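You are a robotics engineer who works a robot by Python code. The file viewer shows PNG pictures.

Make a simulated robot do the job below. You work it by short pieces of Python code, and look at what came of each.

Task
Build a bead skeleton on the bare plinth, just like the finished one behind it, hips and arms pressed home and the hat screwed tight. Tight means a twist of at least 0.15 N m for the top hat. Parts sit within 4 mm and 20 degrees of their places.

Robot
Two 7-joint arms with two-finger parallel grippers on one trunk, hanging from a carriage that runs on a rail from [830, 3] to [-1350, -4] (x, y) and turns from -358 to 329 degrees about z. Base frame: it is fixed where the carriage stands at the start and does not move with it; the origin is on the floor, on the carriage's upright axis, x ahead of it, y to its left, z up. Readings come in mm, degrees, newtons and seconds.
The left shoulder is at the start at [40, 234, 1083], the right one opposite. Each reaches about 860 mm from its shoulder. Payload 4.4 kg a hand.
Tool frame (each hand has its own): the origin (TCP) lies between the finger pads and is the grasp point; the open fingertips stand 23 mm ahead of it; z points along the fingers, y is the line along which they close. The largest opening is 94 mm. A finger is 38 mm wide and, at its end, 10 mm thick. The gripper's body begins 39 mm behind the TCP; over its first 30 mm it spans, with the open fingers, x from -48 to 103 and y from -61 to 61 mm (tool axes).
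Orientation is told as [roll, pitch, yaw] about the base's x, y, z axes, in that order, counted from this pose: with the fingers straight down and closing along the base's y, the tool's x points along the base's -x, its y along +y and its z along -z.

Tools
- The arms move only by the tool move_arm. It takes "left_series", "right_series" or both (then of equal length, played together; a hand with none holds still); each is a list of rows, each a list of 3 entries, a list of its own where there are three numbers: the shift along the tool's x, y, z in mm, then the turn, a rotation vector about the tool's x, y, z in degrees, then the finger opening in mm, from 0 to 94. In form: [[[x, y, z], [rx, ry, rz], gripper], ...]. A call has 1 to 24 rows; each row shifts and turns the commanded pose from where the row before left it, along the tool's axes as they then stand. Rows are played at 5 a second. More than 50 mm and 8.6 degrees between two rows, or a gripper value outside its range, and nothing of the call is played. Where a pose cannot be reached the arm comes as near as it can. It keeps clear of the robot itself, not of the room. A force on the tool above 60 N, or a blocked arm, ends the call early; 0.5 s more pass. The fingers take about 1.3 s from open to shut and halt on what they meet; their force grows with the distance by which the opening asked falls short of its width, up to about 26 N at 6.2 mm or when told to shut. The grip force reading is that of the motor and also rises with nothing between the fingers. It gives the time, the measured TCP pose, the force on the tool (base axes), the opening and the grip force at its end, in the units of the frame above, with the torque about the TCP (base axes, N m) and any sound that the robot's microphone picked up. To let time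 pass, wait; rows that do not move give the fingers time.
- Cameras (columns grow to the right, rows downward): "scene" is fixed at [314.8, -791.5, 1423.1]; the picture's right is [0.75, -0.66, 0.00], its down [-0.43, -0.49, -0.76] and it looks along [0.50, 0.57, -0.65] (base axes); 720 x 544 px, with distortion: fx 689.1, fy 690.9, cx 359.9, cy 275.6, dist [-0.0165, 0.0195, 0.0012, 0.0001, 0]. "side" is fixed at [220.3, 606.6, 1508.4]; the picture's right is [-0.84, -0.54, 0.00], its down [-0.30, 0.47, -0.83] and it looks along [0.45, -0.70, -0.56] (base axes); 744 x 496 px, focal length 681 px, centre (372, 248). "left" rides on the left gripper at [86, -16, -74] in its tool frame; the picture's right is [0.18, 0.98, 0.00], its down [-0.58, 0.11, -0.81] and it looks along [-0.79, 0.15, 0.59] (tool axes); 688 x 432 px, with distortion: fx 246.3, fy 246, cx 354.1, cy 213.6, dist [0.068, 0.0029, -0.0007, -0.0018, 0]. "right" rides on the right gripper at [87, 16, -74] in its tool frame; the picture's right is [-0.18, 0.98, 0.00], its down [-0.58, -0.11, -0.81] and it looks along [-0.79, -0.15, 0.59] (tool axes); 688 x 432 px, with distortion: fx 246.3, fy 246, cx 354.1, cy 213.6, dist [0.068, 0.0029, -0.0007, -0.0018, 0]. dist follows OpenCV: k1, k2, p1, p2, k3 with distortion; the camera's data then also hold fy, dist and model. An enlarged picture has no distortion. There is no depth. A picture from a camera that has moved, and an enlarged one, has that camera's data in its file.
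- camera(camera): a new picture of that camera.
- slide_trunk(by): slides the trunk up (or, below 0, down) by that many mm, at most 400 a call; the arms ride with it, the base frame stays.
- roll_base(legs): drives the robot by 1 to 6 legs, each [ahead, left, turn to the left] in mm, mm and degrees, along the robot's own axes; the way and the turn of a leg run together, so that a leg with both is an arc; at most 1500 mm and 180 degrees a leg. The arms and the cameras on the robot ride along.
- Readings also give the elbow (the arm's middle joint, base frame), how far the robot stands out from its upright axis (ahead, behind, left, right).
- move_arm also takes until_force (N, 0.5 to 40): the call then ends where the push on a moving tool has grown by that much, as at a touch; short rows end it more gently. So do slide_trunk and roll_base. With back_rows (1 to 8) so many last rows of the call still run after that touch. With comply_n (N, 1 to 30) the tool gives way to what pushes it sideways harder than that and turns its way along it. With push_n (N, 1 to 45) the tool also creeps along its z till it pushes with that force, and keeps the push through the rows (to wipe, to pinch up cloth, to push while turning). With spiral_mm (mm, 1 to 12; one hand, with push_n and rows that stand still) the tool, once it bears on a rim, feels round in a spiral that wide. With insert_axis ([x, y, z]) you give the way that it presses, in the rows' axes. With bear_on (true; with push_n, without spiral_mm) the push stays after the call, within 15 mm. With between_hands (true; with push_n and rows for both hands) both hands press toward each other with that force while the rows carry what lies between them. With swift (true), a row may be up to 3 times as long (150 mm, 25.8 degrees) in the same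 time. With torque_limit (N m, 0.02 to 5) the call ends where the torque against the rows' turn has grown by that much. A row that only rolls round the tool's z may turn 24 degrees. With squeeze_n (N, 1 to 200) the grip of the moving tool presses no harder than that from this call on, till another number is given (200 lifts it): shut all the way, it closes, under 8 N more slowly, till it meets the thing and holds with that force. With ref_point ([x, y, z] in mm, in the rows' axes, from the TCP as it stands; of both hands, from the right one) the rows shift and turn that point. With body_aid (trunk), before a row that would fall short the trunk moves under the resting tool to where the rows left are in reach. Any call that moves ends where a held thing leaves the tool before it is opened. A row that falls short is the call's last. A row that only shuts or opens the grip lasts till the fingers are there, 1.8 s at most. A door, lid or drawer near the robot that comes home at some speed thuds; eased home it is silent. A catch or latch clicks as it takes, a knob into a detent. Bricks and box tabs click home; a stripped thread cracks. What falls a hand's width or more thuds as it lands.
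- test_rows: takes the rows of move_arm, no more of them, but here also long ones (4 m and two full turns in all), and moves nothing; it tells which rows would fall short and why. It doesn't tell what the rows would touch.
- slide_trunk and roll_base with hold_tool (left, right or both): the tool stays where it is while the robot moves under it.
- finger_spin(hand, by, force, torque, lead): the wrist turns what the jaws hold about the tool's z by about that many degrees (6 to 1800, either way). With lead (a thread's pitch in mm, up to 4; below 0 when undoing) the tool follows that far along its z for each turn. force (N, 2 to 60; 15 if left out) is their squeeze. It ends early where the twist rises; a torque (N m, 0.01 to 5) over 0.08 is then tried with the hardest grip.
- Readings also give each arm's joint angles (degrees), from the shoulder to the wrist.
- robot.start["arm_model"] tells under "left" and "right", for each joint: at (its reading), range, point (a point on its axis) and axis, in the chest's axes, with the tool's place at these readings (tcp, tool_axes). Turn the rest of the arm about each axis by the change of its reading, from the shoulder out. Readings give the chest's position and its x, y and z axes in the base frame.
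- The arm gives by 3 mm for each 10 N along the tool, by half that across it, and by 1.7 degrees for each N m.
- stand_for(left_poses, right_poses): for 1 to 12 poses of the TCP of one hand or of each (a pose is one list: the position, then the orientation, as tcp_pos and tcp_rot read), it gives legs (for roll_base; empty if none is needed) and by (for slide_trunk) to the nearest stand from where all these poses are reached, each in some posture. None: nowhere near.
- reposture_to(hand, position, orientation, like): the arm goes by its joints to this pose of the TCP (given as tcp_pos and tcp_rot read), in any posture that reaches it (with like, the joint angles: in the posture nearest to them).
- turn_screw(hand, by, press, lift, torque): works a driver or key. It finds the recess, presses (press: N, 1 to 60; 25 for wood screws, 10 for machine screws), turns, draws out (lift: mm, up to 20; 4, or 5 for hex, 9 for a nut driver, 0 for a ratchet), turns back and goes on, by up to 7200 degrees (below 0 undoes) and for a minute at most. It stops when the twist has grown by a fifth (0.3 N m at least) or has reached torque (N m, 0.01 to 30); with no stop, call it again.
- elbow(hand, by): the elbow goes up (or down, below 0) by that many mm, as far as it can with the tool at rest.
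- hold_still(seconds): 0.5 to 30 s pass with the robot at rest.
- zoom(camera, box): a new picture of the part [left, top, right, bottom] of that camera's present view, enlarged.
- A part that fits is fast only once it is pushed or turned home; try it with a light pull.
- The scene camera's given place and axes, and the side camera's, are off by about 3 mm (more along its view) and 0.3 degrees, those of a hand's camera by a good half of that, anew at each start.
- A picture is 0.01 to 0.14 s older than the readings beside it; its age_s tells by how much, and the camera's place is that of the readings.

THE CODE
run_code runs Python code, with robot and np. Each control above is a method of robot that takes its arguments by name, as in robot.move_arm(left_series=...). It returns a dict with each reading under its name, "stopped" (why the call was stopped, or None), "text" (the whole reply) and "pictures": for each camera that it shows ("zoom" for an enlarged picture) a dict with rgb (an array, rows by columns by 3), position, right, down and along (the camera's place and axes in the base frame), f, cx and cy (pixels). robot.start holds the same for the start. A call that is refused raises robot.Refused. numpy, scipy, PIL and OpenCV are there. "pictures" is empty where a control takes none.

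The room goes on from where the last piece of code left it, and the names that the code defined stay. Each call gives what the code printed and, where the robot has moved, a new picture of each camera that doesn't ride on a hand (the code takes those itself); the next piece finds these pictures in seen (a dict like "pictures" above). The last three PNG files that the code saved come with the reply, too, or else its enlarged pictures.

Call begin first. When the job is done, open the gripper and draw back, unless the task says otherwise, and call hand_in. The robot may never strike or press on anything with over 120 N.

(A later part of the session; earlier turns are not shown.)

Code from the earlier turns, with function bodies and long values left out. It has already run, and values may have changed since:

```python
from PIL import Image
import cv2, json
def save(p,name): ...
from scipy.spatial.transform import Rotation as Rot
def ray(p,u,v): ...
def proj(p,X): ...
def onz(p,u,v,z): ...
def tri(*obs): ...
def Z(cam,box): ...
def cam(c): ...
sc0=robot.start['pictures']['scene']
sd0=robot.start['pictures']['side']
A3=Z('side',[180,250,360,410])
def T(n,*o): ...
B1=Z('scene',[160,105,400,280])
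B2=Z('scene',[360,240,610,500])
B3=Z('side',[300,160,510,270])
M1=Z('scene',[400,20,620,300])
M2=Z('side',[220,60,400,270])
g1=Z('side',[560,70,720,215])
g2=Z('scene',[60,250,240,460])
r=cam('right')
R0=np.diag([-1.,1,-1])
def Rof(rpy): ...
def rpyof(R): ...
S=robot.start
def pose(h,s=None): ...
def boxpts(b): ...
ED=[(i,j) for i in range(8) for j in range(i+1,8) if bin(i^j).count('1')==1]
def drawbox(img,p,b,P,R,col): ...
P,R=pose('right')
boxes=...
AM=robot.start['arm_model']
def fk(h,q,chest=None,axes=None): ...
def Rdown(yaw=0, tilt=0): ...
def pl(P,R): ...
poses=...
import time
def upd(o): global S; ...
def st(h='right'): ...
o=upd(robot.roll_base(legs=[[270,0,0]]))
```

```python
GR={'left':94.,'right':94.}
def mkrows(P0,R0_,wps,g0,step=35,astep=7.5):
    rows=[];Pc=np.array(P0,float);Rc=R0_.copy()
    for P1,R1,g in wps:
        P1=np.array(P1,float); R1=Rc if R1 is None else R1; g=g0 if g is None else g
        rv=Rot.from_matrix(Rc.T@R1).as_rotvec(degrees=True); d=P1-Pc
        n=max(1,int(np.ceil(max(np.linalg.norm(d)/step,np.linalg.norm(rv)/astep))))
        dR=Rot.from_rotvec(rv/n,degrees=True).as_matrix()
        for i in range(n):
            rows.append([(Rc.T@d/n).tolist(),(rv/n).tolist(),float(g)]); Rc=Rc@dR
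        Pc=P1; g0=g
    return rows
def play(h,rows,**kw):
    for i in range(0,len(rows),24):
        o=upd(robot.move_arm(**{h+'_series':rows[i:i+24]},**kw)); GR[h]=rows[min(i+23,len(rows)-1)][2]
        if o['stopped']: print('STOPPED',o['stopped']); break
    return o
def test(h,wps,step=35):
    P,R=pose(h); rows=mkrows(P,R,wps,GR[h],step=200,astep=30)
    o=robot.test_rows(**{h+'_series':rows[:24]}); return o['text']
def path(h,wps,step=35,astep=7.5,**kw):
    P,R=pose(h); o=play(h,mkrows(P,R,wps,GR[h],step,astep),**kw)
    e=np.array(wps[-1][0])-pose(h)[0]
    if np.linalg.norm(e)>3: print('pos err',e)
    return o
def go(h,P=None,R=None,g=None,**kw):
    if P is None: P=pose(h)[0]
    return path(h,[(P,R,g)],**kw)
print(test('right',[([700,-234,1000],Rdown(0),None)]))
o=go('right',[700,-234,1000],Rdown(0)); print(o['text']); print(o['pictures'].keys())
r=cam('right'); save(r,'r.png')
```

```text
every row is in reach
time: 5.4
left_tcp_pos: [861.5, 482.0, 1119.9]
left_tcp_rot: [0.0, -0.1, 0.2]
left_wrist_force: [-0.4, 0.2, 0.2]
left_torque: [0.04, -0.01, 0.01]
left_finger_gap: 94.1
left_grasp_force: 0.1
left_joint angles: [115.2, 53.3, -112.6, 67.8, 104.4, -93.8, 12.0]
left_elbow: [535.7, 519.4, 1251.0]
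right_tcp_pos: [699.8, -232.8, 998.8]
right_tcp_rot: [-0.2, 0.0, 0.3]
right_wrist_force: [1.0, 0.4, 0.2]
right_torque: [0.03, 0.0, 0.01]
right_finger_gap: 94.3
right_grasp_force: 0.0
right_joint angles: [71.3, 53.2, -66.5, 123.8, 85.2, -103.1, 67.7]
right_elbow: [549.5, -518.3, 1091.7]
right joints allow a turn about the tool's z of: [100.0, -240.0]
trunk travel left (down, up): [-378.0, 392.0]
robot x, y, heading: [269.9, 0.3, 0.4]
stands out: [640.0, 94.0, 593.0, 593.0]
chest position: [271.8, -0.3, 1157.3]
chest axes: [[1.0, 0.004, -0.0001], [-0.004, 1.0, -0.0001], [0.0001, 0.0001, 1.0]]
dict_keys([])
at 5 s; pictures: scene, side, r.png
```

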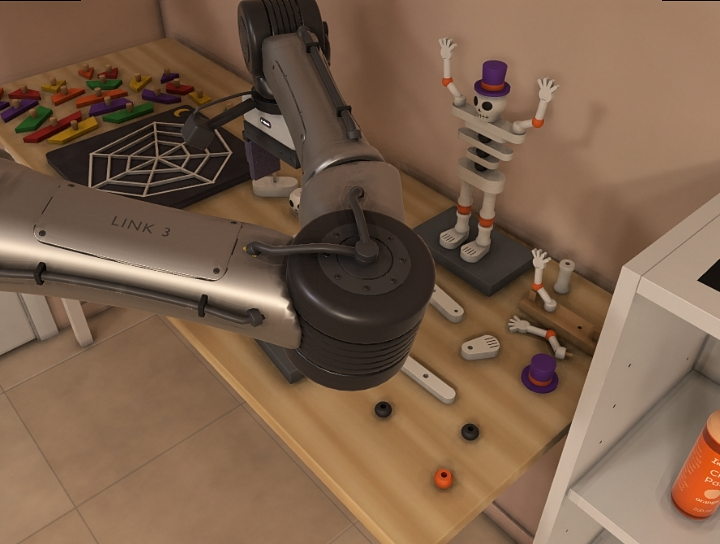

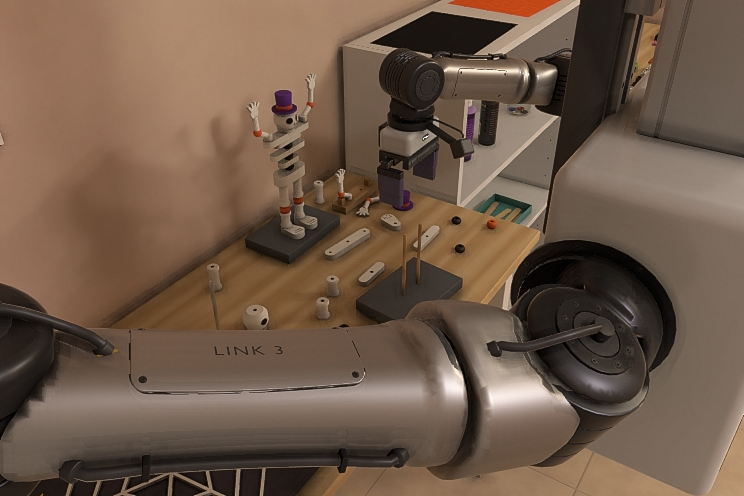

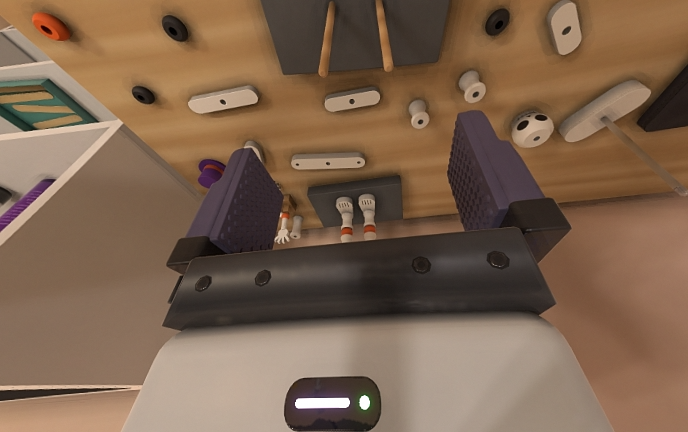

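```python
PT=dict(shin1=[788.2,-112.5,789.5],shin2=[810.7,-172.5,789.7],ribM=[781,-255.4,765.9],ribS=[755.3,-30.5,765.6],ribL=[753.9,-417.3,766.2],
 shL=[881.7,-263.9,767.5],shC=[875,-313.9,767.7],shR=[868,-363.3,767.5],foot1=[671.9,44.5,767.8],foot2=[830.5,-422.7,768],skull=[863.1,-26.5,795.4],
 thigh1=[1000.4,-71.7,803],thigh2=[1027.7,-424.9,803.2],or1=[651,-98.5,771.5],or2=[664.5,-531.9,771.9],bk1=[733.8,-97.4,767.5],bk2=[680.1,-417.9,768.5],bk3=[734,-508.1,768],
 rodL=[688,-212.9,904],rodR=[683.1,-254.5,903.7])
PT={k:np.array(v,float) for k,v in PT.items()}
SZ={'left':(688,432),'right':(688,432),'scene':(720,544),'side':(744,496)}
def zoomat(c,full,X,mag=6):
    u,v=proj(full,X)[0]; W,H=SZ[c]; w,hh=W/mag/2,H/mag/2
    if not(3<u<W-3 and 3<v<H-3): return None
    u=min(max(u,w),W-w); v=min(max(v,hh),H-hh)
    return Z(c,[int(round(u-w)),int(round(v-hh)),int(round(u+w)),int(round(v+hh))])
def crop(p,uv,s=80):
    im=np.pad(p['rgb'],((s,s),(s,s),(0,0))); u,v=int(round(uv[0])),int(round(uv[1]))
    u=min(max(u,0),p['rgb'].shape[1]); v=min(max(v,0),p['rgb'].shape[0])
    return im[v:v+2*s,u:u+2*s].copy()
def sheet(ims,name,n=6):
    h=max(i.shape[0] for i in ims);w=max(i.shape[1] for i in ims)
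    out=np.zeros((h*((len(ims)+n-1)//n),w*min(n,len(ims)),3),np.uint8)
    for k,i in enumerate(ims): out[k//n*h:k//n*h+i.shape[0],k%n*w:k%n*w+i.shape[1]]=i
    Image.fromarray(out).save(name)
t0=time.time()
ims=[]
for k in ['shin1','shin2','ribM','ribS','ribL','shL','shC','shR','skull','rodL','rodR','bk2']:
    z=zoomat('right',r,PT[k]); uv=proj(z,PT[k])[0]; c=crop(z,uv); cv2.drawMarker(c,(80,80),(0,255,0),0,8); ims.append(c)
print({k:v for k,v in z.items() if k!='rgb'},z['rgb'].shape,time.time()-t0)
print({k:v for k,v in r.items() if k!='rgb'})
sheet(ims,'s.png')
```

```text
{'position': array([ 613.8, -216.5, 1075.2]), 'right': array([ 0.18,  0.98, -0.  ]), 'down': array([ 0.58, -0.11,  0.81]), 'along': array([ 0.79, -0.15, -0.59]), 'f': 1531.6, 'cx': 1421.0, 'cy': 1245.5, 'age_s': 0.055} (433, 688, 3) 10.79848837852478
{'position': array([ 613.8, -216.5, 1075.2]), 'right': array([ 0.18,  0.98, -0.  ]), 'down': array([ 0.58, -0.11,  0.81]), 'along': array([ 0.79, -0.15, -0.59]), 'f': 246.3, 'cx': 354.1, 'cy': 213.6, 'fy': 246.0, 'dist': array([ 0.07,  0.  , -0.  , -0.  ,  0.  ]), 'model': 'radial', 'age_s': 0.055}
at 5 s; pictures: s.png
```

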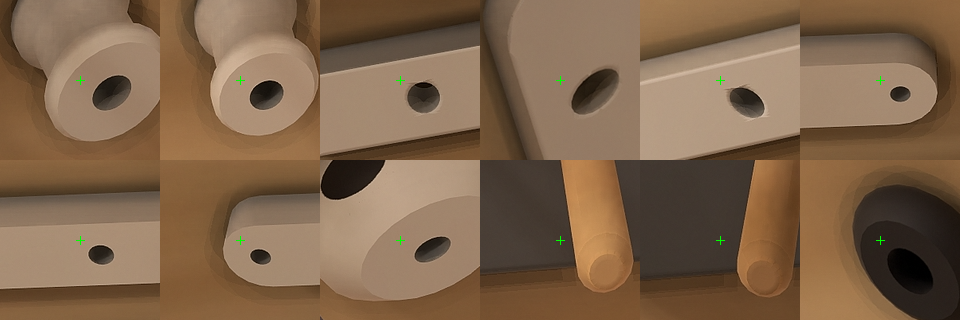

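```python
from scipy import ndimage as ndi
def findhole(z,X,rad=3.7,search=9):
    uv=proj(z,X)[0]; dist=np.dot(np.array(X)-z['position'],z['along']); s=z['f']/dist
    g=cv2.GaussianBlur(z['rgb'][:,:,0].astype(np.float32),(0,0),0.8)
    H,W=g.shape; yy,xx=np.mgrid[:H,:W]; m=np.hypot(xx-uv[0],yy-uv[1])<search*s*1.3
    if m.sum()<50: return None
    br=np.percentile(g[m],80); best=None
    for fr in (0.72,0.62,0.8):
        lab,n=ndi.label(g<br*fr)
        for i in np.unique(lab[m]):
            if i==0: continue
            mm=lab==i; a=mm.sum()
            if not(0.25*np.pi*(rad*s)**2<a<3.5*np.pi*(rad*s)**2): continue
            if mm[0].any() or mm[-1].any() or mm[:,0].any() or mm[:,-1].any(): continue
            c=max(cv2.findContours(mm.astype(np.uint8),cv2.RETR_EXTERNAL,cv2.CHAIN_APPROX_NONE)[0],key=len)
            if len(c)<8: continue
            e=cv2.fitEllipse(c); fill=cv2.contourArea(c)/(np.pi/4*e[1][0]*e[1][1])
            if fill<0.96 or fill>1.03: continue
            d=np.hypot(e[0][0]-uv[0],e[0][1]-uv[1])/s
            if d<search*1.3 and (best is None or d<best[0]): best=(d,e)
        if best: return best[1]
    return None
OBS=[]  # (camname,viewid,key,pic meta,u,v)
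def meta(z): return {k:v for k,v in z.items() if k!='rgb'}
WH=['shin1','shin2','ribM','ribS','ribL','shL','shC','shR','skull','foot1','foot2','thigh1','thigh2']
VID=[0]
def collect(c,keys=WH,maxd=480):
    full=cam(c); ims=[]; VID[0]+=1
    for k in keys:
        d=PT[k]-full['position']
        if np.dot(d,full['along'])<0.4*np.linalg.norm(d): continue
        if c in('left','right'):
            u,v=proj(full,PT[k])[0]
            if v>235 and 160<u<560 or np.linalg.norm(d)>maxd: continue
        z=zoomat(c,full,PT[k])
        if z is None: continue
        e=findhole(z,PT[k]); im=z['rgb'].copy()
        if e is None: continue
        cv2.ellipse(im,e,(0,255,0),1); cc=crop({'rgb':im},e[0],50); cv2.putText(cc,k,(2,12),0,0.45,(255,255,0)); ims.append(cc)
        OBS.append((c,VID[0],k,meta(z),e[0][0],e[0][1]))
    return ims
ims=collect('right')
for P_,R_ in [([790,-300,960],Rdown(0,15)),([770,-200,965],Rdown(90,15))]:
    go('right',P_,R_); st(); ims+=collect('right')
sheet(ims,'s.png',10)
```

```text
right t 6.6 P [789.1, -301.1, 961.5] rot [0.4, 14.9, -0.2] F [-0.7, -0.5, 0.5] T [0.01, 0.01, -0.01] gap 94.3 gf 0.1 q [74.1, 49.7, -73.4, 94.2, 90.9, -105.5, 44.9] el [572.2, -499.2, 1095.1] stop None
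pos err [0.1 0.  3.2]
right t 9.5 P [769.9, -200.0, 961.8] rot [0.3, 15.1, 90.2] F [0.1, 0.7, 0.9] T [-0.01, 0.0, -0.01] gap 94.3 gf 0.1 q [86.7, 39.7, -92.0, 107.6, 80.8, -100.9, -22.3] el [622.9, -446.1, 1136.4] stop None
at 10 s; pictures: scene, side, s.png
```

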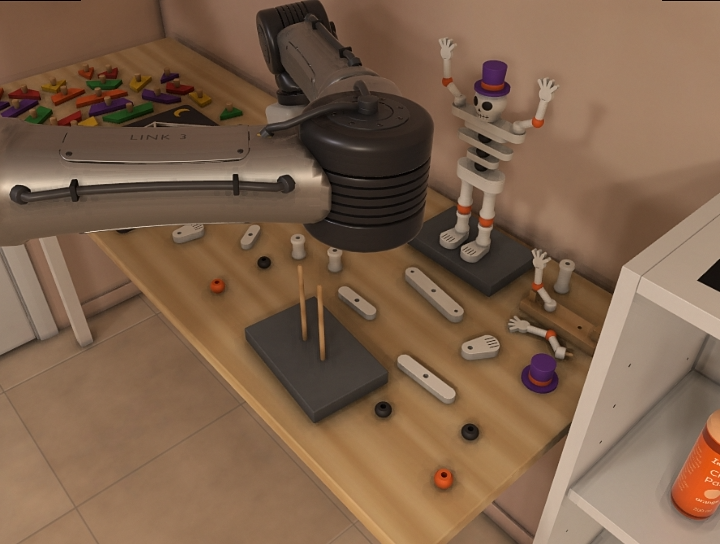

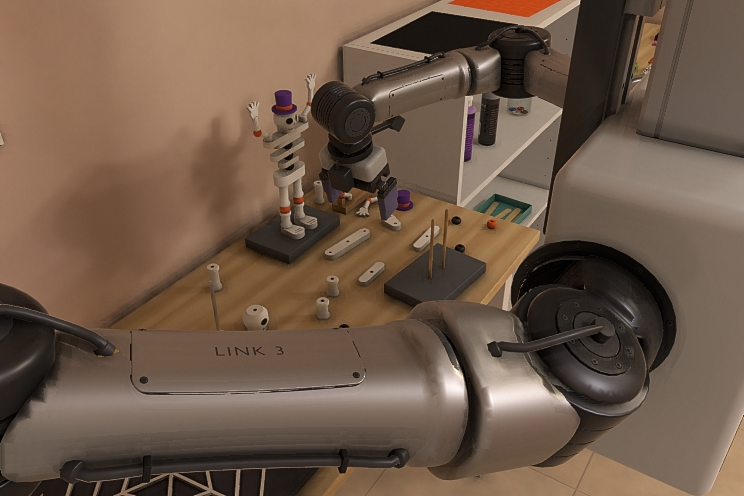

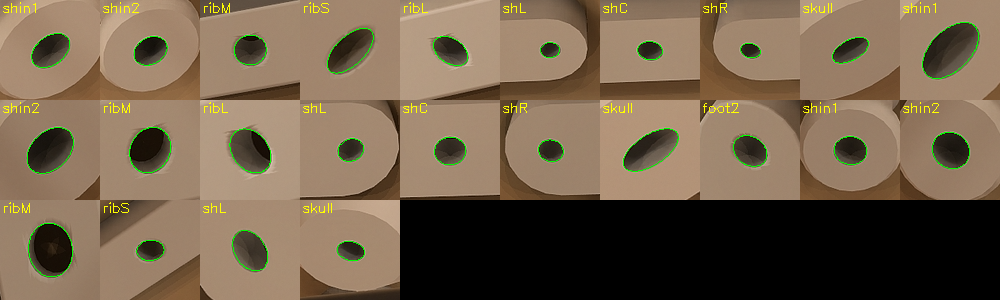

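```python
print(S['text'])
A1=Z('scene',[230,250,410,425]); A2=Z('side',[370,195,500,315])
```

```text
time: 9.5
left_tcp_pos: [861.5, 482.1, 1120.0]
left_tcp_rot: [0.0, -0.1, 0.2]
left_wrist_force: [0.7, -0.1, -0.1]
left_torque: [0.05, 0.02, -0.01]
left_finger_gap: 94.1
left_grasp_force: 0.1
left_joint angles: [115.2, 53.3, -112.6, 67.8, 104.4, -93.8, 12.0]
left_elbow: [535.7, 519.4, 1251.0]
right_tcp_pos: [769.9, -200.0, 961.8]
right_tcp_rot: [0.3, 15.1, 90.2]
right_wrist_force: [0.1, 0.7, 0.9]
right_torque: [-0.01, 0.0, -0.01]
right_finger_gap: 94.3
right_grasp_force: 0.1
right_joint angles: [86.7, 39.7, -92.0, 107.6, 80.8, -100.9, -22.3]
right_elbow: [622.9, -446.1, 1136.4]
right joints allow a turn about the tool's z of: [190.0, -150.0]
trunk travel left (down, up): [-378.0, 392.0]
robot x, y, heading: [269.9, 0.3, 0.4]
stands out: [640.0, 94.0, 593.0, 516.0]
chest position: [271.3, 0.6, 1158.3]
chest axes: [[1.0, 0.004, 0.0], [-0.004, 1.0, 0.0001], [0.0, -0.0001, 1.0]]
at 10 s; pictures: 077_zoom.png, 078_zoom.png
```

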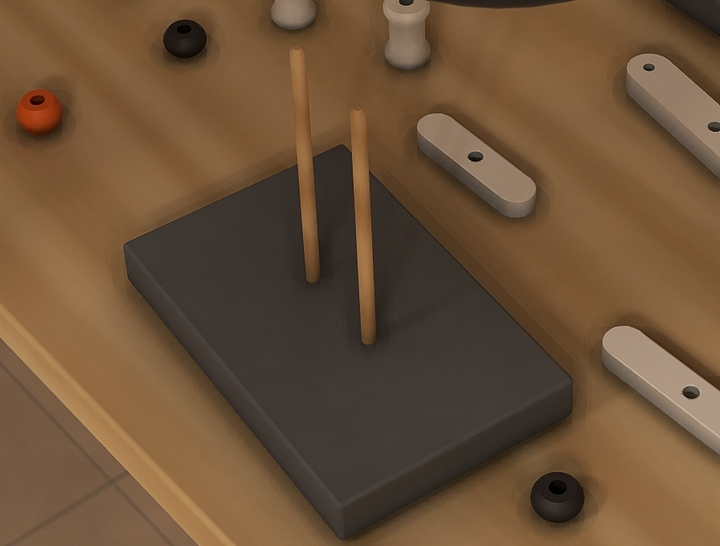

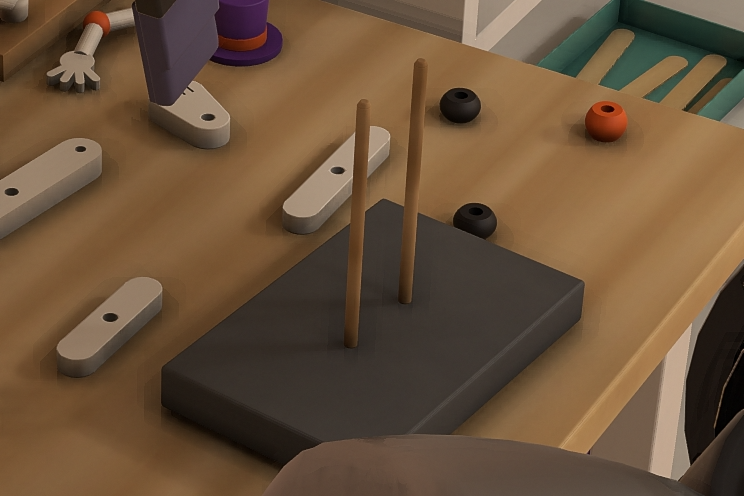

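```python
PT['rodL']=T('rodL tip',(A1,296,47),(A2,363,101))
PT['rodR']=T('rodR tip',(A1,358,110),(A2,420,61))
T('rodL base',(A1,312,278),(A2,351,344))
T('rodR base',(A1,368,341),(A2,405,300))
T('c2',(A1,341,508),(A2,584,281)); T('c3',(A1,572,380),(A2,384,198))
o=upd(robot.hold_still(seconds=3))
A1b=Z('scene',[230,250,410,425])
```

```text
rodL tip [ 671.91 -278.59  904.27] [1.6, 1.6]
rodR tip [ 667.66 -320.98  903.46] [1.4, 1.4]
rodL base [ 671.1  -278.61  780.62] [1.7, 1.7]
rodR base [ 666.77 -320.77  780.35] [1.5, 1.5]
c2 [ 606.76 -378.44  779.64] [1.7, 1.7]
c3 [ 714.34 -389.48  779.62] [1.5, 1.5]
at 13 s; pictures: scene, side, 080_zoom.png
```

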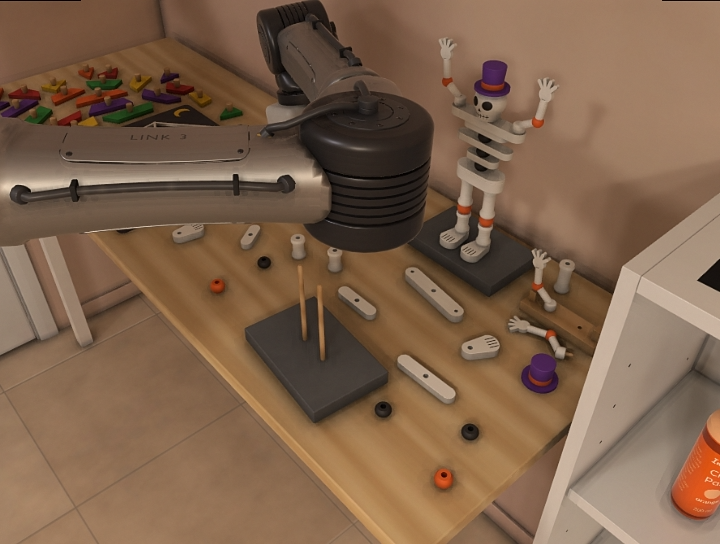

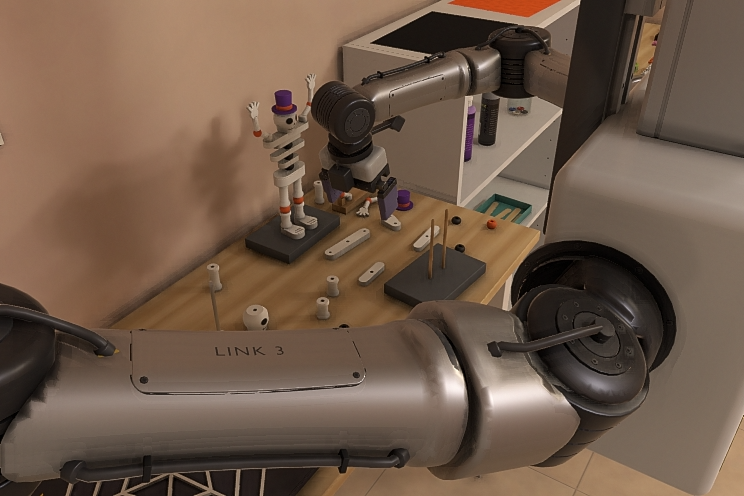

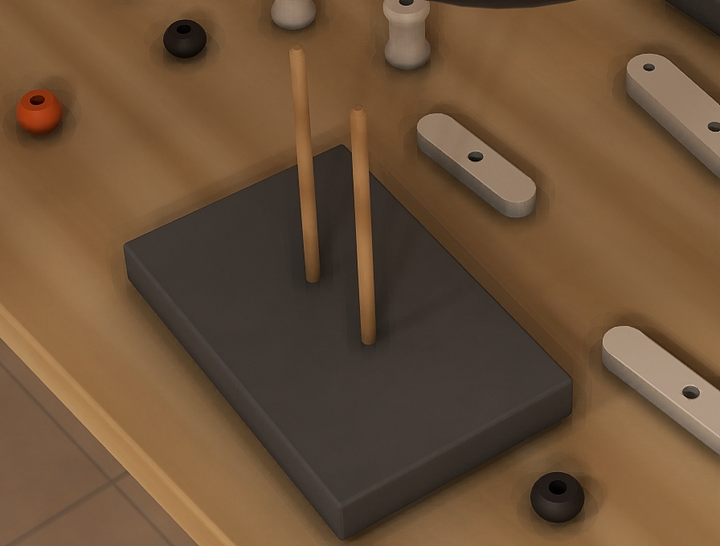

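```python
LOG=[]
def upd(o):
    global S
    S={k:v for k,v in o.items()}; LOG.append(o['text'])
    for l in o['text'].split('\n'):
        if not l.startswith(('time','left_','right_','left joints','right joints','trunk travel','robot x','stands out','chest')) and l.strip(): print('  >>',l)
    return o
ims=[]
for P_,R_ in [([780,-120,965],Rdown(180,20)),([790,-330,965],Rdown(180,20)),([790,-400,965],Rdown(90,25)),([790,-150,965],Rdown(-80,15)),([800,-30,975],Rdown(-20,10))]:
    print(test('right',[(P_,R_,None)]))
    go('right',P_,R_); st(); ims+=collect('right')
sheet(ims,'s.png',10)
```

```text
every row is in reach
right t 16.0 P [778.9, -120.7, 967.5] rot [-0.2, 19.9, -179.7] F [0.7, 0.8, 0.1] T [0.01, 0.01, 0.0] gap 94.3 gf 0.0 q [90.8, 36.8, -97.1, 115.6, 67.8, -80.1, -98.4] el [633.5, -429.8, 1157.6] stop None
every row is in reach
right t 17.7 P [789.2, -329.5, 962.5] rot [0.1, 20.3, 179.9] F [-0.4, 0.3, -0.1] T [0.0, -0.02, 0.0] gap 94.3 gf 0.0 q [89.1, 64.6, -97.0, 114.5, 69.8, -70.5, -125.7] el [504.4, -556.6, 1158.5] stop None
every row is in reach
right t 20.6 P [788.9, -399.4, 967.6] rot [0.1, 24.9, 89.8] F [0.5, 0.7, 0.4] T [-0.01, 0.0, -0.02] gap 94.3 gf 0.1 q [88.2, 58.2, -95.7, 102.1, 69.8, -100.7, -46.1] el [536.8, -537.2, 1155.7] stop None
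every row is in reach
right t 25.6 P [789.5, -151.3, 965.3] rot [-0.2, 14.9, -80.1] F [-0.3, -0.8, 1.9] T [-0.02, 0.0, 0.02] gap 94.3 gf 0.1 q [85.7, 41.9, -91.5, 102.1, 95.7, -75.1, 139.2] el [613.2, -458.7, 1142.2] stop None
every row is in reach
right t 27.9 P [799.4, -30.1, 974.4] rot [0.1, 9.9, -19.6] F [-0.3, -0.7, -0.1] T [0.0, 0.02, 0.04] gap 94.3 gf 0.1 q [88.1, 19.6, -92.6, 87.5, 98.3, -87.1, 87.3] el [673.1, -328.5, 1154.5] stop None
at 28 s; pictures: scene, side, s.png
```

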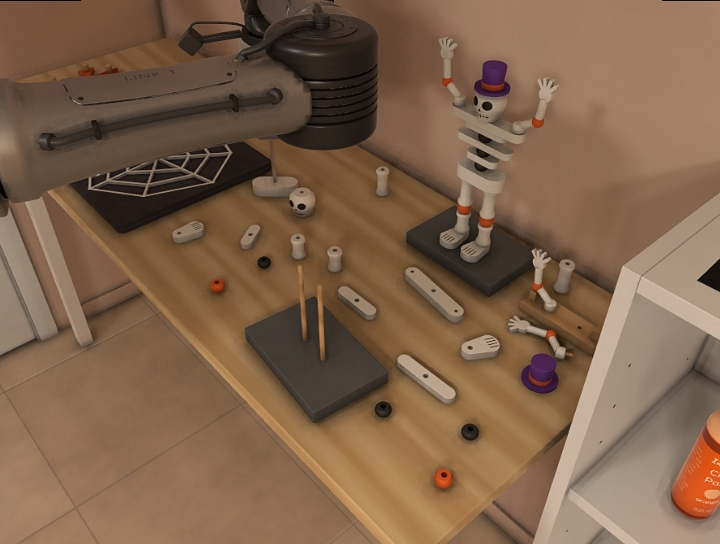

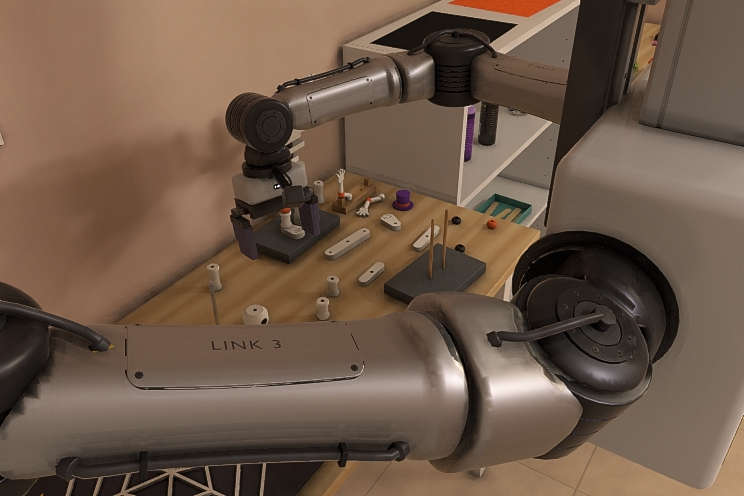

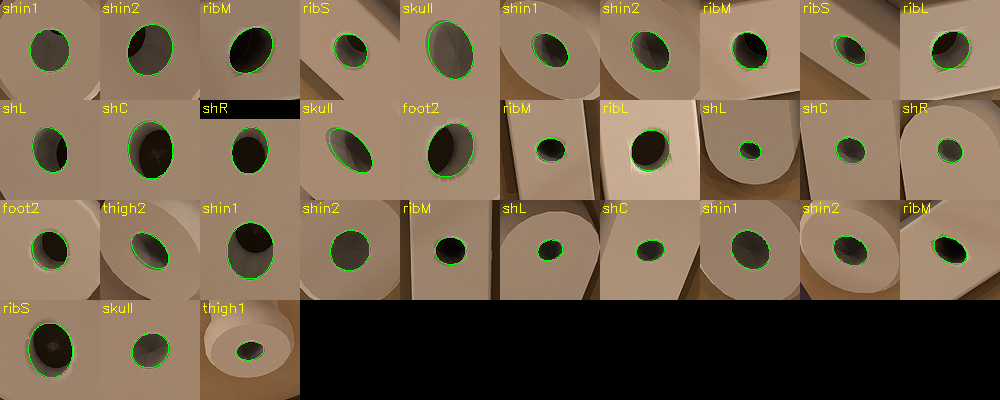

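```python
from scipy.optimize import least_squares
ims=collect('scene')+collect('side',[k for k in WH if k not in('foot1','ribS')])
sheet(ims,'s.png',10)
def Cmat(p): 
    M=np.array([p['right'],p['down'],p['along']],float).T
    U,_,V=np.linalg.svd(M); return U@V
def corr(p,x):
    C=Cmat(p); q=dict(p); q['position']=np.array(p['position'])+C@x[:3]
    C2=C@Rot.from_rotvec(x[3:6],degrees=True).as_matrix(); q['right'],q['down'],q['along']=C2.T
    return q
def bundle(OBS):
    cams=sorted({o[0] for o in OBS}); keys=sorted({o[2] for o in OBS}); vids=sorted({o[1] for o in OBS if o[0] in('left','right')})
    nc,nk,nv=len(cams),len(keys),len(vids)
    def res(x,pr=False):
        cx=x[:6*nc].reshape(-1,6); X=x[6*nc:6*nc+3*nk].reshape(-1,3); vx=x[6*nc+3*nk:].reshape(-1,6); r=[]
        for c,vid,k,p,u,v in OBS:
            e=cx[cams.index(c)]+(vx[vids.index(vid)] if vid in vids else 0)
            q=corr(p,e); d=X[keys.index(k)]-q['position']; zz=d@q['along']
            r+= [(d@q['right']-(u-q['cx'])/q['f']*zz)/0.2,(d@q['down']-(v-q['cy'])/q['f']*zz)/0.2]
        if pr: print('rms mm',np.sqrt(np.mean(np.square(r)))*0.2,'max',np.max(np.abs(r))*.2)
        for c,e in zip(cams,cx): r+=list(e/([2,2,2,.25,.25,.25] if c in('left','right') else [3,3,5,.3,.3,.3]))
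        r+=list((vx/[.5,.5,.5,.1,.1,.1]).ravel())
        return np.array(r)
    x0=np.r_[np.zeros(6*nc),np.ravel([PT[k] for k in keys]),np.zeros(6*nv)]
    s=least_squares(res,x0,loss='soft_l1',f_scale=2); res(s.x,True); x=s.x
    sd=np.sqrt(np.diag(np.linalg.inv(s.jac.T@s.jac)))
    print('sd',sd[:6*nc].reshape(-1,6))
    print(x[6*nc+3*nk:].reshape(-1,6))
    return dict(zip(cams,x[:6*nc].reshape(-1,6))),dict(zip(keys,x[6*nc:6*nc+3*nk].reshape(-1,3)))
CAL,XP=bundle(OBS)
print(CAL)
for k in XP: print(k,XP[k],XP[k]-PT[k])
```

```text
rms mm 0.033164803600554814 max 0.09119540225097467
code17:27: RuntimeWarning: invalid value encountered in sqrt
  sd=np.sqrt(np.diag(np.linalg.inv(s.jac.T@s.jac)))
sd [[0.34 0.94 1.14 0.07 0.07 0.08]
 [1.52 1.76 1.92 0.09 0.09 0.09]
 [1.93 1.86 2.43 0.08 0.09 0.09]]
[[-0.03 -0.52  0.37  0.06  0.01 -0.05]
 [ 0.45 -0.24  1.62  0.01  0.06  0.03]
 [-0.07  0.43 -0.08 -0.09 -0.03  0.05]
 [-0.26  0.03 -0.11  0.01 -0.03 -0.04]
 [ 0.49  0.73 -0.42 -0.06  0.04  0.02]
 [-0.21  0.05 -0.8   0.   -0.08 -0.  ]
 [-0.06 -0.01  0.15 -0.   -0.02  0.01]
 [-0.23 -0.4  -0.14  0.07  0.01  0.  ]]
{'right': array([ 0.18, -0.14,  0.05, -0.02, -0.21,  0.17]), 'scene': array([ 0.2 , -2.  ,  3.23,  0.11, -0.15, -0.27]), 'side': array([-3.96, -0.94,  2.68,  0.05, -0.06,  0.06])}
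foot1 [627.43 -61.   855.07] [ -44.47 -105.5    87.27]
foot2 [ 833.13 -417.91  770.71] [2.63 4.79 2.71]
ribL [ 756.74 -412.87  768.72] [2.84 4.43 2.52]
ribM [ 783.12 -251.46  768.73] [2.12 3.94 2.83]
ribS [756.78 -26.82 768.51] [1.48 3.68 2.91]
shC [ 876.8  -309.35  770.71] [1.8  4.55 3.01]
shL [ 883.49 -259.77  770.7 ] [1.79 4.13 3.2 ]
shR [ 870.15 -358.93  770.77] [2.15 4.37 3.27]
shin1 [ 789.45 -108.39  792.69] [1.25 4.11 3.19]
shin2 [ 812.23 -168.35  792.73] [1.53 4.15 3.03]
skull [863.68 -22.42 798.66] [0.58 4.08 3.26]
thigh1 [1000.46  -67.19  806.68] [0.06 4.51 3.68]
thigh2 [1029.23 -419.88  806.75] [1.53 5.02 3.55]
at 28 s; pictures: s.png
```

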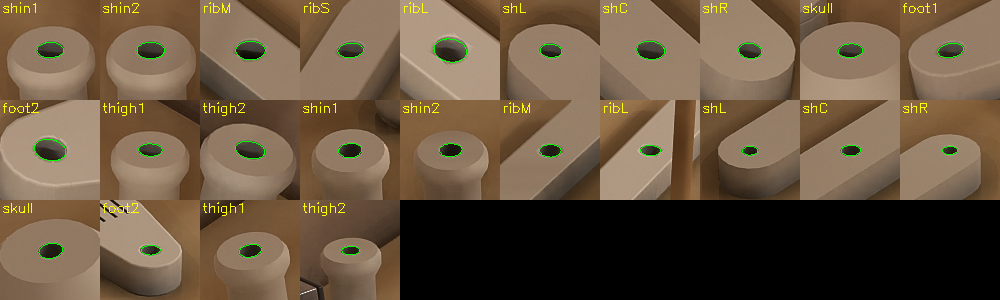

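```python
CAL['left']=np.zeros(6)
def Zr(c,box): return robot.zoom(camera=c,box=box)['pictures']['zoom']
def Z(c,box): 
    q=corr(Zr(c,box),CAL[c]); q['cam']=c; return q
def cam(c): 
    q=corr(robot.camera(camera=c)['pictures'][c],CAL[c]); q['cam']=c; return q
A1,B1,B2,M1=[corr(p,CAL['scene']) for p in (A1,B1,B2,M1)]; A2,A3,B3,M2=[corr(p,CAL['side']) for p in (A2,A3,B3,M2)]
sc0=corr(sc0,CAL['scene']); sd0=corr(sd0,CAL['side'])
for k in XP:
    if k!='foot1': PT[k]=XP[k]
TZ=758.7
PT['rodL']=T('rodL tip',(A1,296,47),(A2,363,101))
PT['rodR']=T('rodR tip',(A1,358,110),(A2,420,61))
T('rodL base',(A1,312,278),(A2,351,344))
T('c2',(A1,341,508),(A2,584,281))
PT['spine']=T('spine tip',(B1,326,39),(A3,189,98))
PT['hips']=T('spine base',(B1,345,241),(A3,221,299))
PT['foot1']=T('foot1 hole',(B1,58,394),(A3,538,447))
T('foot1 toe',(B1,113,372),(A3,490,417))
PT['bk1']=T('bk1',(B1,311,473),(A3,601,238))
PT['or1']=T('or1',(B1,172,540),(A3,733,288))
PT['bk2']=T('black2',(B2,145,348),(B3,567,358))
PT['bk3']=T('black3',(B2,328,395),(B3,554,260))
PT['or2']=T('orange2',(B2,273,492),(B3,680,270))
PT['hat']=T('hat',(B2,482,256),(B3,364,170))
PT['rackhole']=T('rack hole',(B2,559,184),(B3,216,158))
PT['a1el']=T('arm1 elbow',(B2,470,97),(B3,146,175))
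PT['a1sh']=T('arm1 sh',(B2,497,137),(B3,173,182))
PT['a1palm']=T('arm1 palm',(B2,475,46),(B3,143,115))
PT['a2el']=T('arm2 elbow',(B2,498,198),(B3,243,196))
PT['a2sh']=T('arm2 sh',(B2,518,236),(B3,289,185))
PT['a2palm']=T('arm2 palm',(B2,436,180),(B3,226,235))
T('m hat top',(M1,330,90),(M2,308,79))
T('m elbow L',(M1,237,122),(M2,247,173))
T('m elbow R',(M1,414,200),(M2,373,106))
T('m sh L',(M1,261,157),(M2,272,183))
T('m sh R',(M1,376,210),(M2,354,138))
T('m knee L',(M1,270,370),(M2,313,353))
T('m knee R',(M1,313,393),(M2,345,330))
T('shelf',(sc0,623,266),(sd0,467,68))
for u,v in [(165,38),(300,127),(600,288)]: print('table back edge',onz(sc0,u,v,TZ))
# top-down orthographic remap of hand camera
def ortho(p,c,z,half=60,res=6):
    n=int(2*half*res); a=(np.arange(n)+.5)/res-half
    X=np.stack(np.broadcast_arrays(c[0]-a[:,None],c[1]-a[None,:],z),-1).reshape(-1,3)  # up=+x, left=+y
    uv=proj(p,X).reshape(n,n,2).astype(np.float32)
    return cv2.remap(p['rgb'],uv[...,0],uv[...,1],cv2.INTER_LINEAR)
def grid(im,half,res,stepmm=10):
    im=im.copy(); n=im.shape[0]; ov=im.copy()
    for t in np.arange(-(half//stepmm)*stepmm,half+1,stepmm):
        k=int(round((t+half)*res-.5)); col=(0,255,0) if t==0 else (0,160,255)
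        cv2.line(ov,(k,0),(k,n),col,1); cv2.line(ov,(0,k),(n,k),col,1)
    return cv2.addWeighted(im,.65,ov,.35,0)
ims=[]
full=cam('scene')
for k,hf in [('foot1',55),('foot2',55),('ribS',55),('ribM',55),('ribL',55),('hips',55)]:
    z=zoomat('scene',full,PT[k],5); ims.append(grid(ortho(z,PT[k],PT[k][2],hf,4),hf,4))
sheet(ims,'s.png',3)
```

```text
rodL tip [ 674.42 -274.45  906.2 ] [0.1, 0.1]
rodR tip [ 670.35 -316.82  905.33] [0.2, 0.2]
rodL base [ 673.83 -274.79  783.  ] [0.0, 0.0]
c2 [ 610.07 -374.78  781.67] [0.0, 0.0]
spine tip [865.59  57.39 905.59] [0.2, 0.2]
spine base [866.    58.06 778.44] [0.2, 0.2]
foot1 hole [673.43  47.5  770.81] [0.1, 0.1]
foot1 toe [704.56  44.51 771.39] [0.2, 0.2]
bk1 [735.38 -93.36 770.88] [0.0, 0.0]
or1 [653.58 -94.99 774.06] [0.2, 0.2]
black2 [ 683.3  -413.88  771.1 ] [0.2, 0.2]
black3 [ 737.28 -503.7   770.5 ] [0.3, 0.3]
orange2 [ 668.08 -527.7   774.1 ] [0.1, 0.1]
hat [ 867.6  -504.6   790.47] [0.1, 0.1]
rack hole [ 967.21 -491.77  774.96] [0.0, 0.0]
arm1 elbow [ 967.32 -416.86  798.25] [0.1, 0.1]
arm1 sh [ 966.17 -442.9   781.54] [0.2, 0.2]
arm1 palm [ 965.54 -413.48  840.41] [0.2, 0.2]
arm2 elbow [ 933.72 -470.96  768.39] [0.3, 0.3]
arm2 sh [ 917.52 -498.65  767.59] [0.1, 0.1]
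arm2 palm [ 920.92 -432.59  763.94] [0.4, 0.4]
m hat top [ 988.42 -279.12 1061.93] [0.0, 0.0]
m elbow L [ 988.47 -203.15 1013.88] [0.4, 0.4]
m elbow R [ 988.61 -355.83 1014.52] [0.1, 0.1]
m sh L [ 987.94 -228.26  996.68] [0.0, 0.0]
m sh R [ 988.35 -329.08  996.71] [0.1, 0.1]
m knee L [ 988.14 -258.71  832.89] [0.2, 0.2]
m knee R [ 988.17 -301.21  834.39] [0.0, 0.0]
shelf [ 782.11 -598.63 1051.91] [2.2, 2.2]
table back edge [1060.09  795.8   758.7 ]
table back edge [1036.57  212.36  758.7 ]
table back edge [1074.24 -455.72  758.7 ]
at 28 s; pictures: s.png
```

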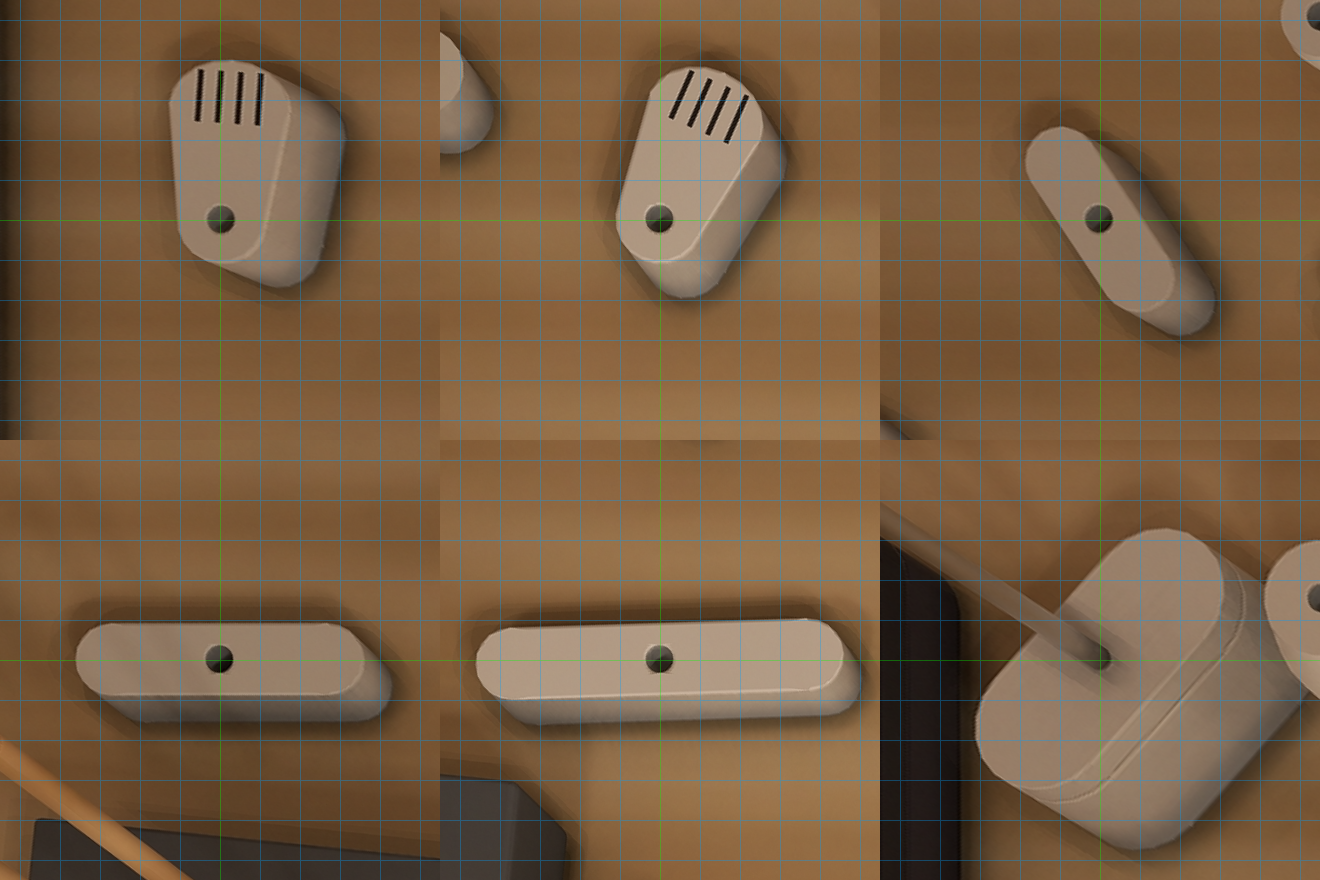

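```python
def vortho(p,c,xplane,hy=95,z0=775,z1=1095,res=3):
    ys=c-(np.arange(int(2*hy*res))+.5)/res+hy; zs=z1-(np.arange(int((z1-z0)*res))+.5)/res
    X=np.stack(np.broadcast_arrays(xplane,ys[None,:],zs[:,None]),-1); sh=X.shape[:2]
    uv=proj(p,X.reshape(-1,3)).reshape(*sh,2).astype(np.float32)
    im=cv2.remap(p['rgb'],uv[...,0],uv[...,1],cv2.INTER_LINEAR); ov=im.copy()
    for zz in range(int(z0/10+1)*10,z1,10):
        k=int((z1-zz)*res); cv2.line(ov,(0,k),(sh[1],k),(0,160,255),1); cv2.putText(im,str(zz),(0,k),0,.35,(255,255,0))
    for t in range(-(hy//10)*10,hy,10):
        k=int((t+hy)*res); cv2.line(ov,(k,0),(k,sh[0]),(0,255,0) if t==0 else (0,160,255),1)
    return cv2.addWeighted(im,.75,ov,.25,0)
m=Z('scene',[400,30,600,280])
m2=zoomat('scene',cam('scene'),[975,-280,793],6)
sheet([vortho(m,-279,979),grid(ortho(m2,[975,-279],792.7,60,4.7),60,4.7)],'s.png',2)
path('right',[([720,-250,1000],Rdown(40),80),([640,-470,960],Rdown(84.5),80),([640,-470,800],Rdown(84.5),80)]); st()
o=go('right',[640,-470,772],step=3,until_force=3); st(); print(o['text'])
o=upd(robot.hold_still(seconds=.6)); st()
```

```text
right t 33.2 P [639.5, -468.9, 799.8] rot [0.0, -0.1, 84.1] F [0.1, -0.6, 0.9] T [-0.01, 0.02, -0.03] gap 80.0 gf 0.1 q [66.2, 81.2, -99.9, 110.1, 73.7, -60.2, -50.4] el [392.6, -597.4, 1132.3] stop None
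  >> stopped in row 8 (right hand): the force on the tool changed by as much as was asked; the commanded pose now lies on the row's line, as far along as the tool got
STOPPED stopped in row 8 (right hand): the force on the tool changed by as much as was asked; the commanded pose now lies on the row's line, as far along as the tool got
pos err [ -0.2  -0.6 -11.7]
right t 35.3 P [640.2, -469.4, 783.7] rot [0.0, -0.1, 84.1] F [-0.5, -0.2, 1.1] T [-0.03, -0.02, -0.01] gap 79.9 gf 0.0 q [64.5, 79.9, -100.3, 108.3, 72.8, -58.2, -50.2] el [396.3, -599.0, 1129.8] stop stopped in row 8 (right hand): the force on the tool changed by as much as was asked; the commanded pose now lies on the row's line, as far along as the tool got
time: 35.3
left_tcp_pos: [861.5, 482.0, 1119.7]
left_tcp_rot: [0.0, -0.1, 0.2]
left_wrist_force: [0.9, -0.8, -0.2]
left_torque: [-0.01, 0.02, -0.01]
left_finger_gap: 94.1
left_grasp_force: 0.2
left_joint angles: [113.4, 54.0, -111.3, 68.6, 103.3, -93.1, 12.5]
left_elbow: [536.4, 520.7, 1257.3]
right_tcp_pos: [640.2, -469.4, 783.7]
right_tcp_rot: [0.0, -0.1, 84.1]
right_wrist_force: [-0.5, -0.2, 1.1]
right_torque: [-0.03, -0.02, -0.01]
right_finger_gap: 79.9
right_grasp_force: 0.0
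right_joint angles: [64.5, 79.9, -100.3, 108.3, 72.8, -58.2, -50.2]
right_elbow: [396.3, -599.0, 1129.8]
right joints allow a turn about the tool's z of: [220.0, -120.0]
trunk travel left (down, up): [-388.0, 382.0]
robot x, y, heading: [269.9, 0.3, 0.4]
stands out: [640.0, 94.0, 595.0, 667.0]
chest position: [270.8, -0.0, 1171.3]
chest axes: [[1.0, 0.0041, 0.0], [-0.0041, 1.0, 0.0], [0.0, 0.0, 1.0]]
stopped in row 8 (right hand): the force on the tool changed by as much as was asked; the commanded pose now lies on the row's line, as far along as the tool got
right t 35.9 P [640.2, -469.4, 783.7] rot [0.0, -0.1, 84.1] F [0.5, 0.6, 0.0] T [-0.03, -0.01, 0.0] gap 79.9 gf 0.0 q [64.5, 79.9, -100.3, 108.2, 72.9, -58.2, -50.3] el [396.3, -599.0, 1129.8] stop None
at 36 s; pictures: scene, side, s.png
```

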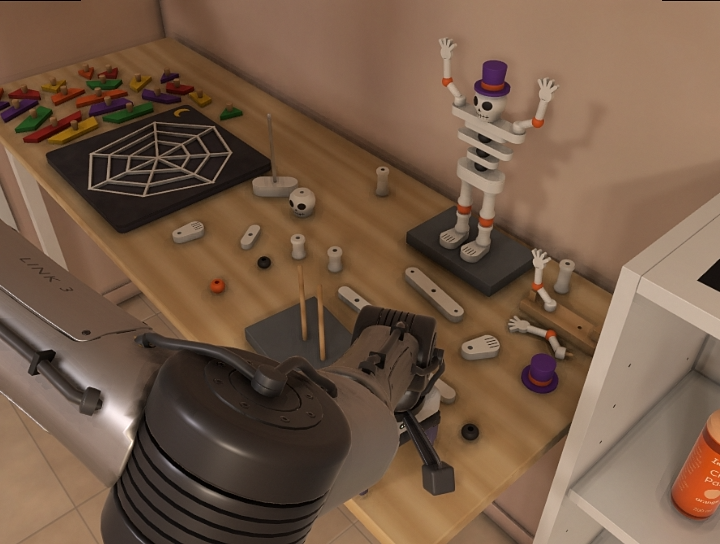

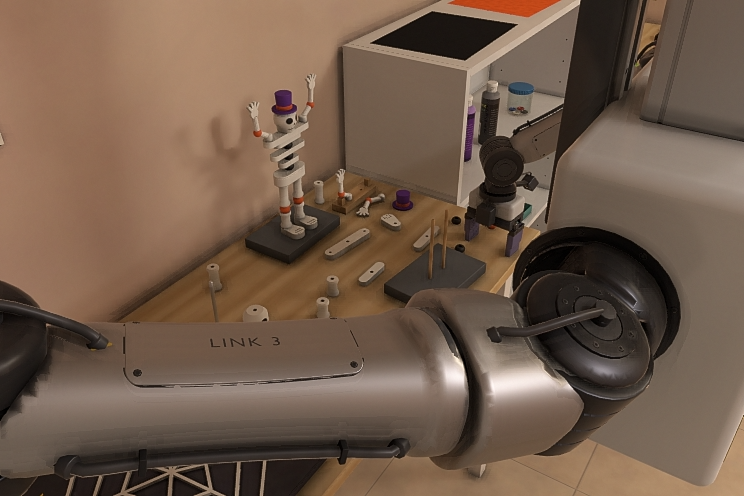

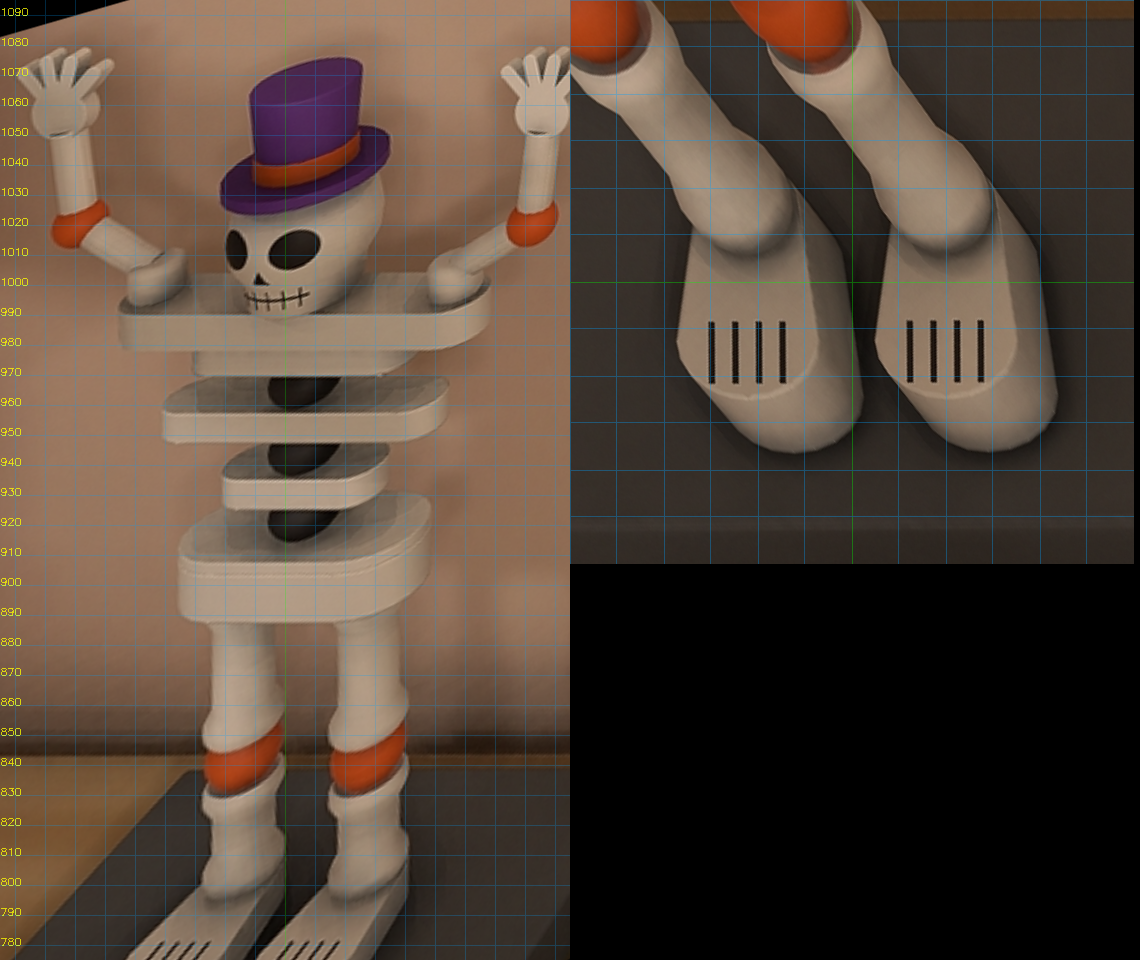

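```python
def rel(h,d,g=None,n=1,hold=0,**kw):
    P,R=pose(h); g=GR[h] if g is None else g
    rows=[[(R.T@np.array(d,float)/n).tolist(),[0,0,0],float(g)]]*n+[[[0,0,0],[0,0,0],float(g)]]*hold
    return play(h,rows,**kw)
for i in range(4):
    rel('right',[0,0,-0.7],hold=3); print(S['right_tcp_pos'],S['right_wrist_force'],S['right_torque'])
    if S['right_wrist_force'][2]>5: break
rel('right',[0,0,14]); st()
```

```text
[640.3, -469.4, 783.7] [-1.1, 0.6, 0.0] [-0.01, 0.0, -0.02]
[640.6, -469.5, 783.6] [-0.1, 1.1, 2.7] [-0.05, 0.08, 0.05]
[640.6, -469.5, 783.6] [0.4, 0.1, 2.9] [-0.05, -0.05, -0.03]
[640.6, -469.4, 783.6] [-0.2, -0.2, 4.8] [-0.1, 0.01, 0.0]
right t 40.5 P [639.5, -469.4, 794.2] rot [0.1, -0.2, 84.1] F [0.1, -0.8, -0.2] T [-0.02, 0.02, 0.01] gap 80.0 gf 0.0 q [65.1, 80.9, -99.5, 109.5, 73.4, -59.6, -50.5] el [389.8, -598.5, 1130.2] stop None
at 41 s; pictures: scene, side
```

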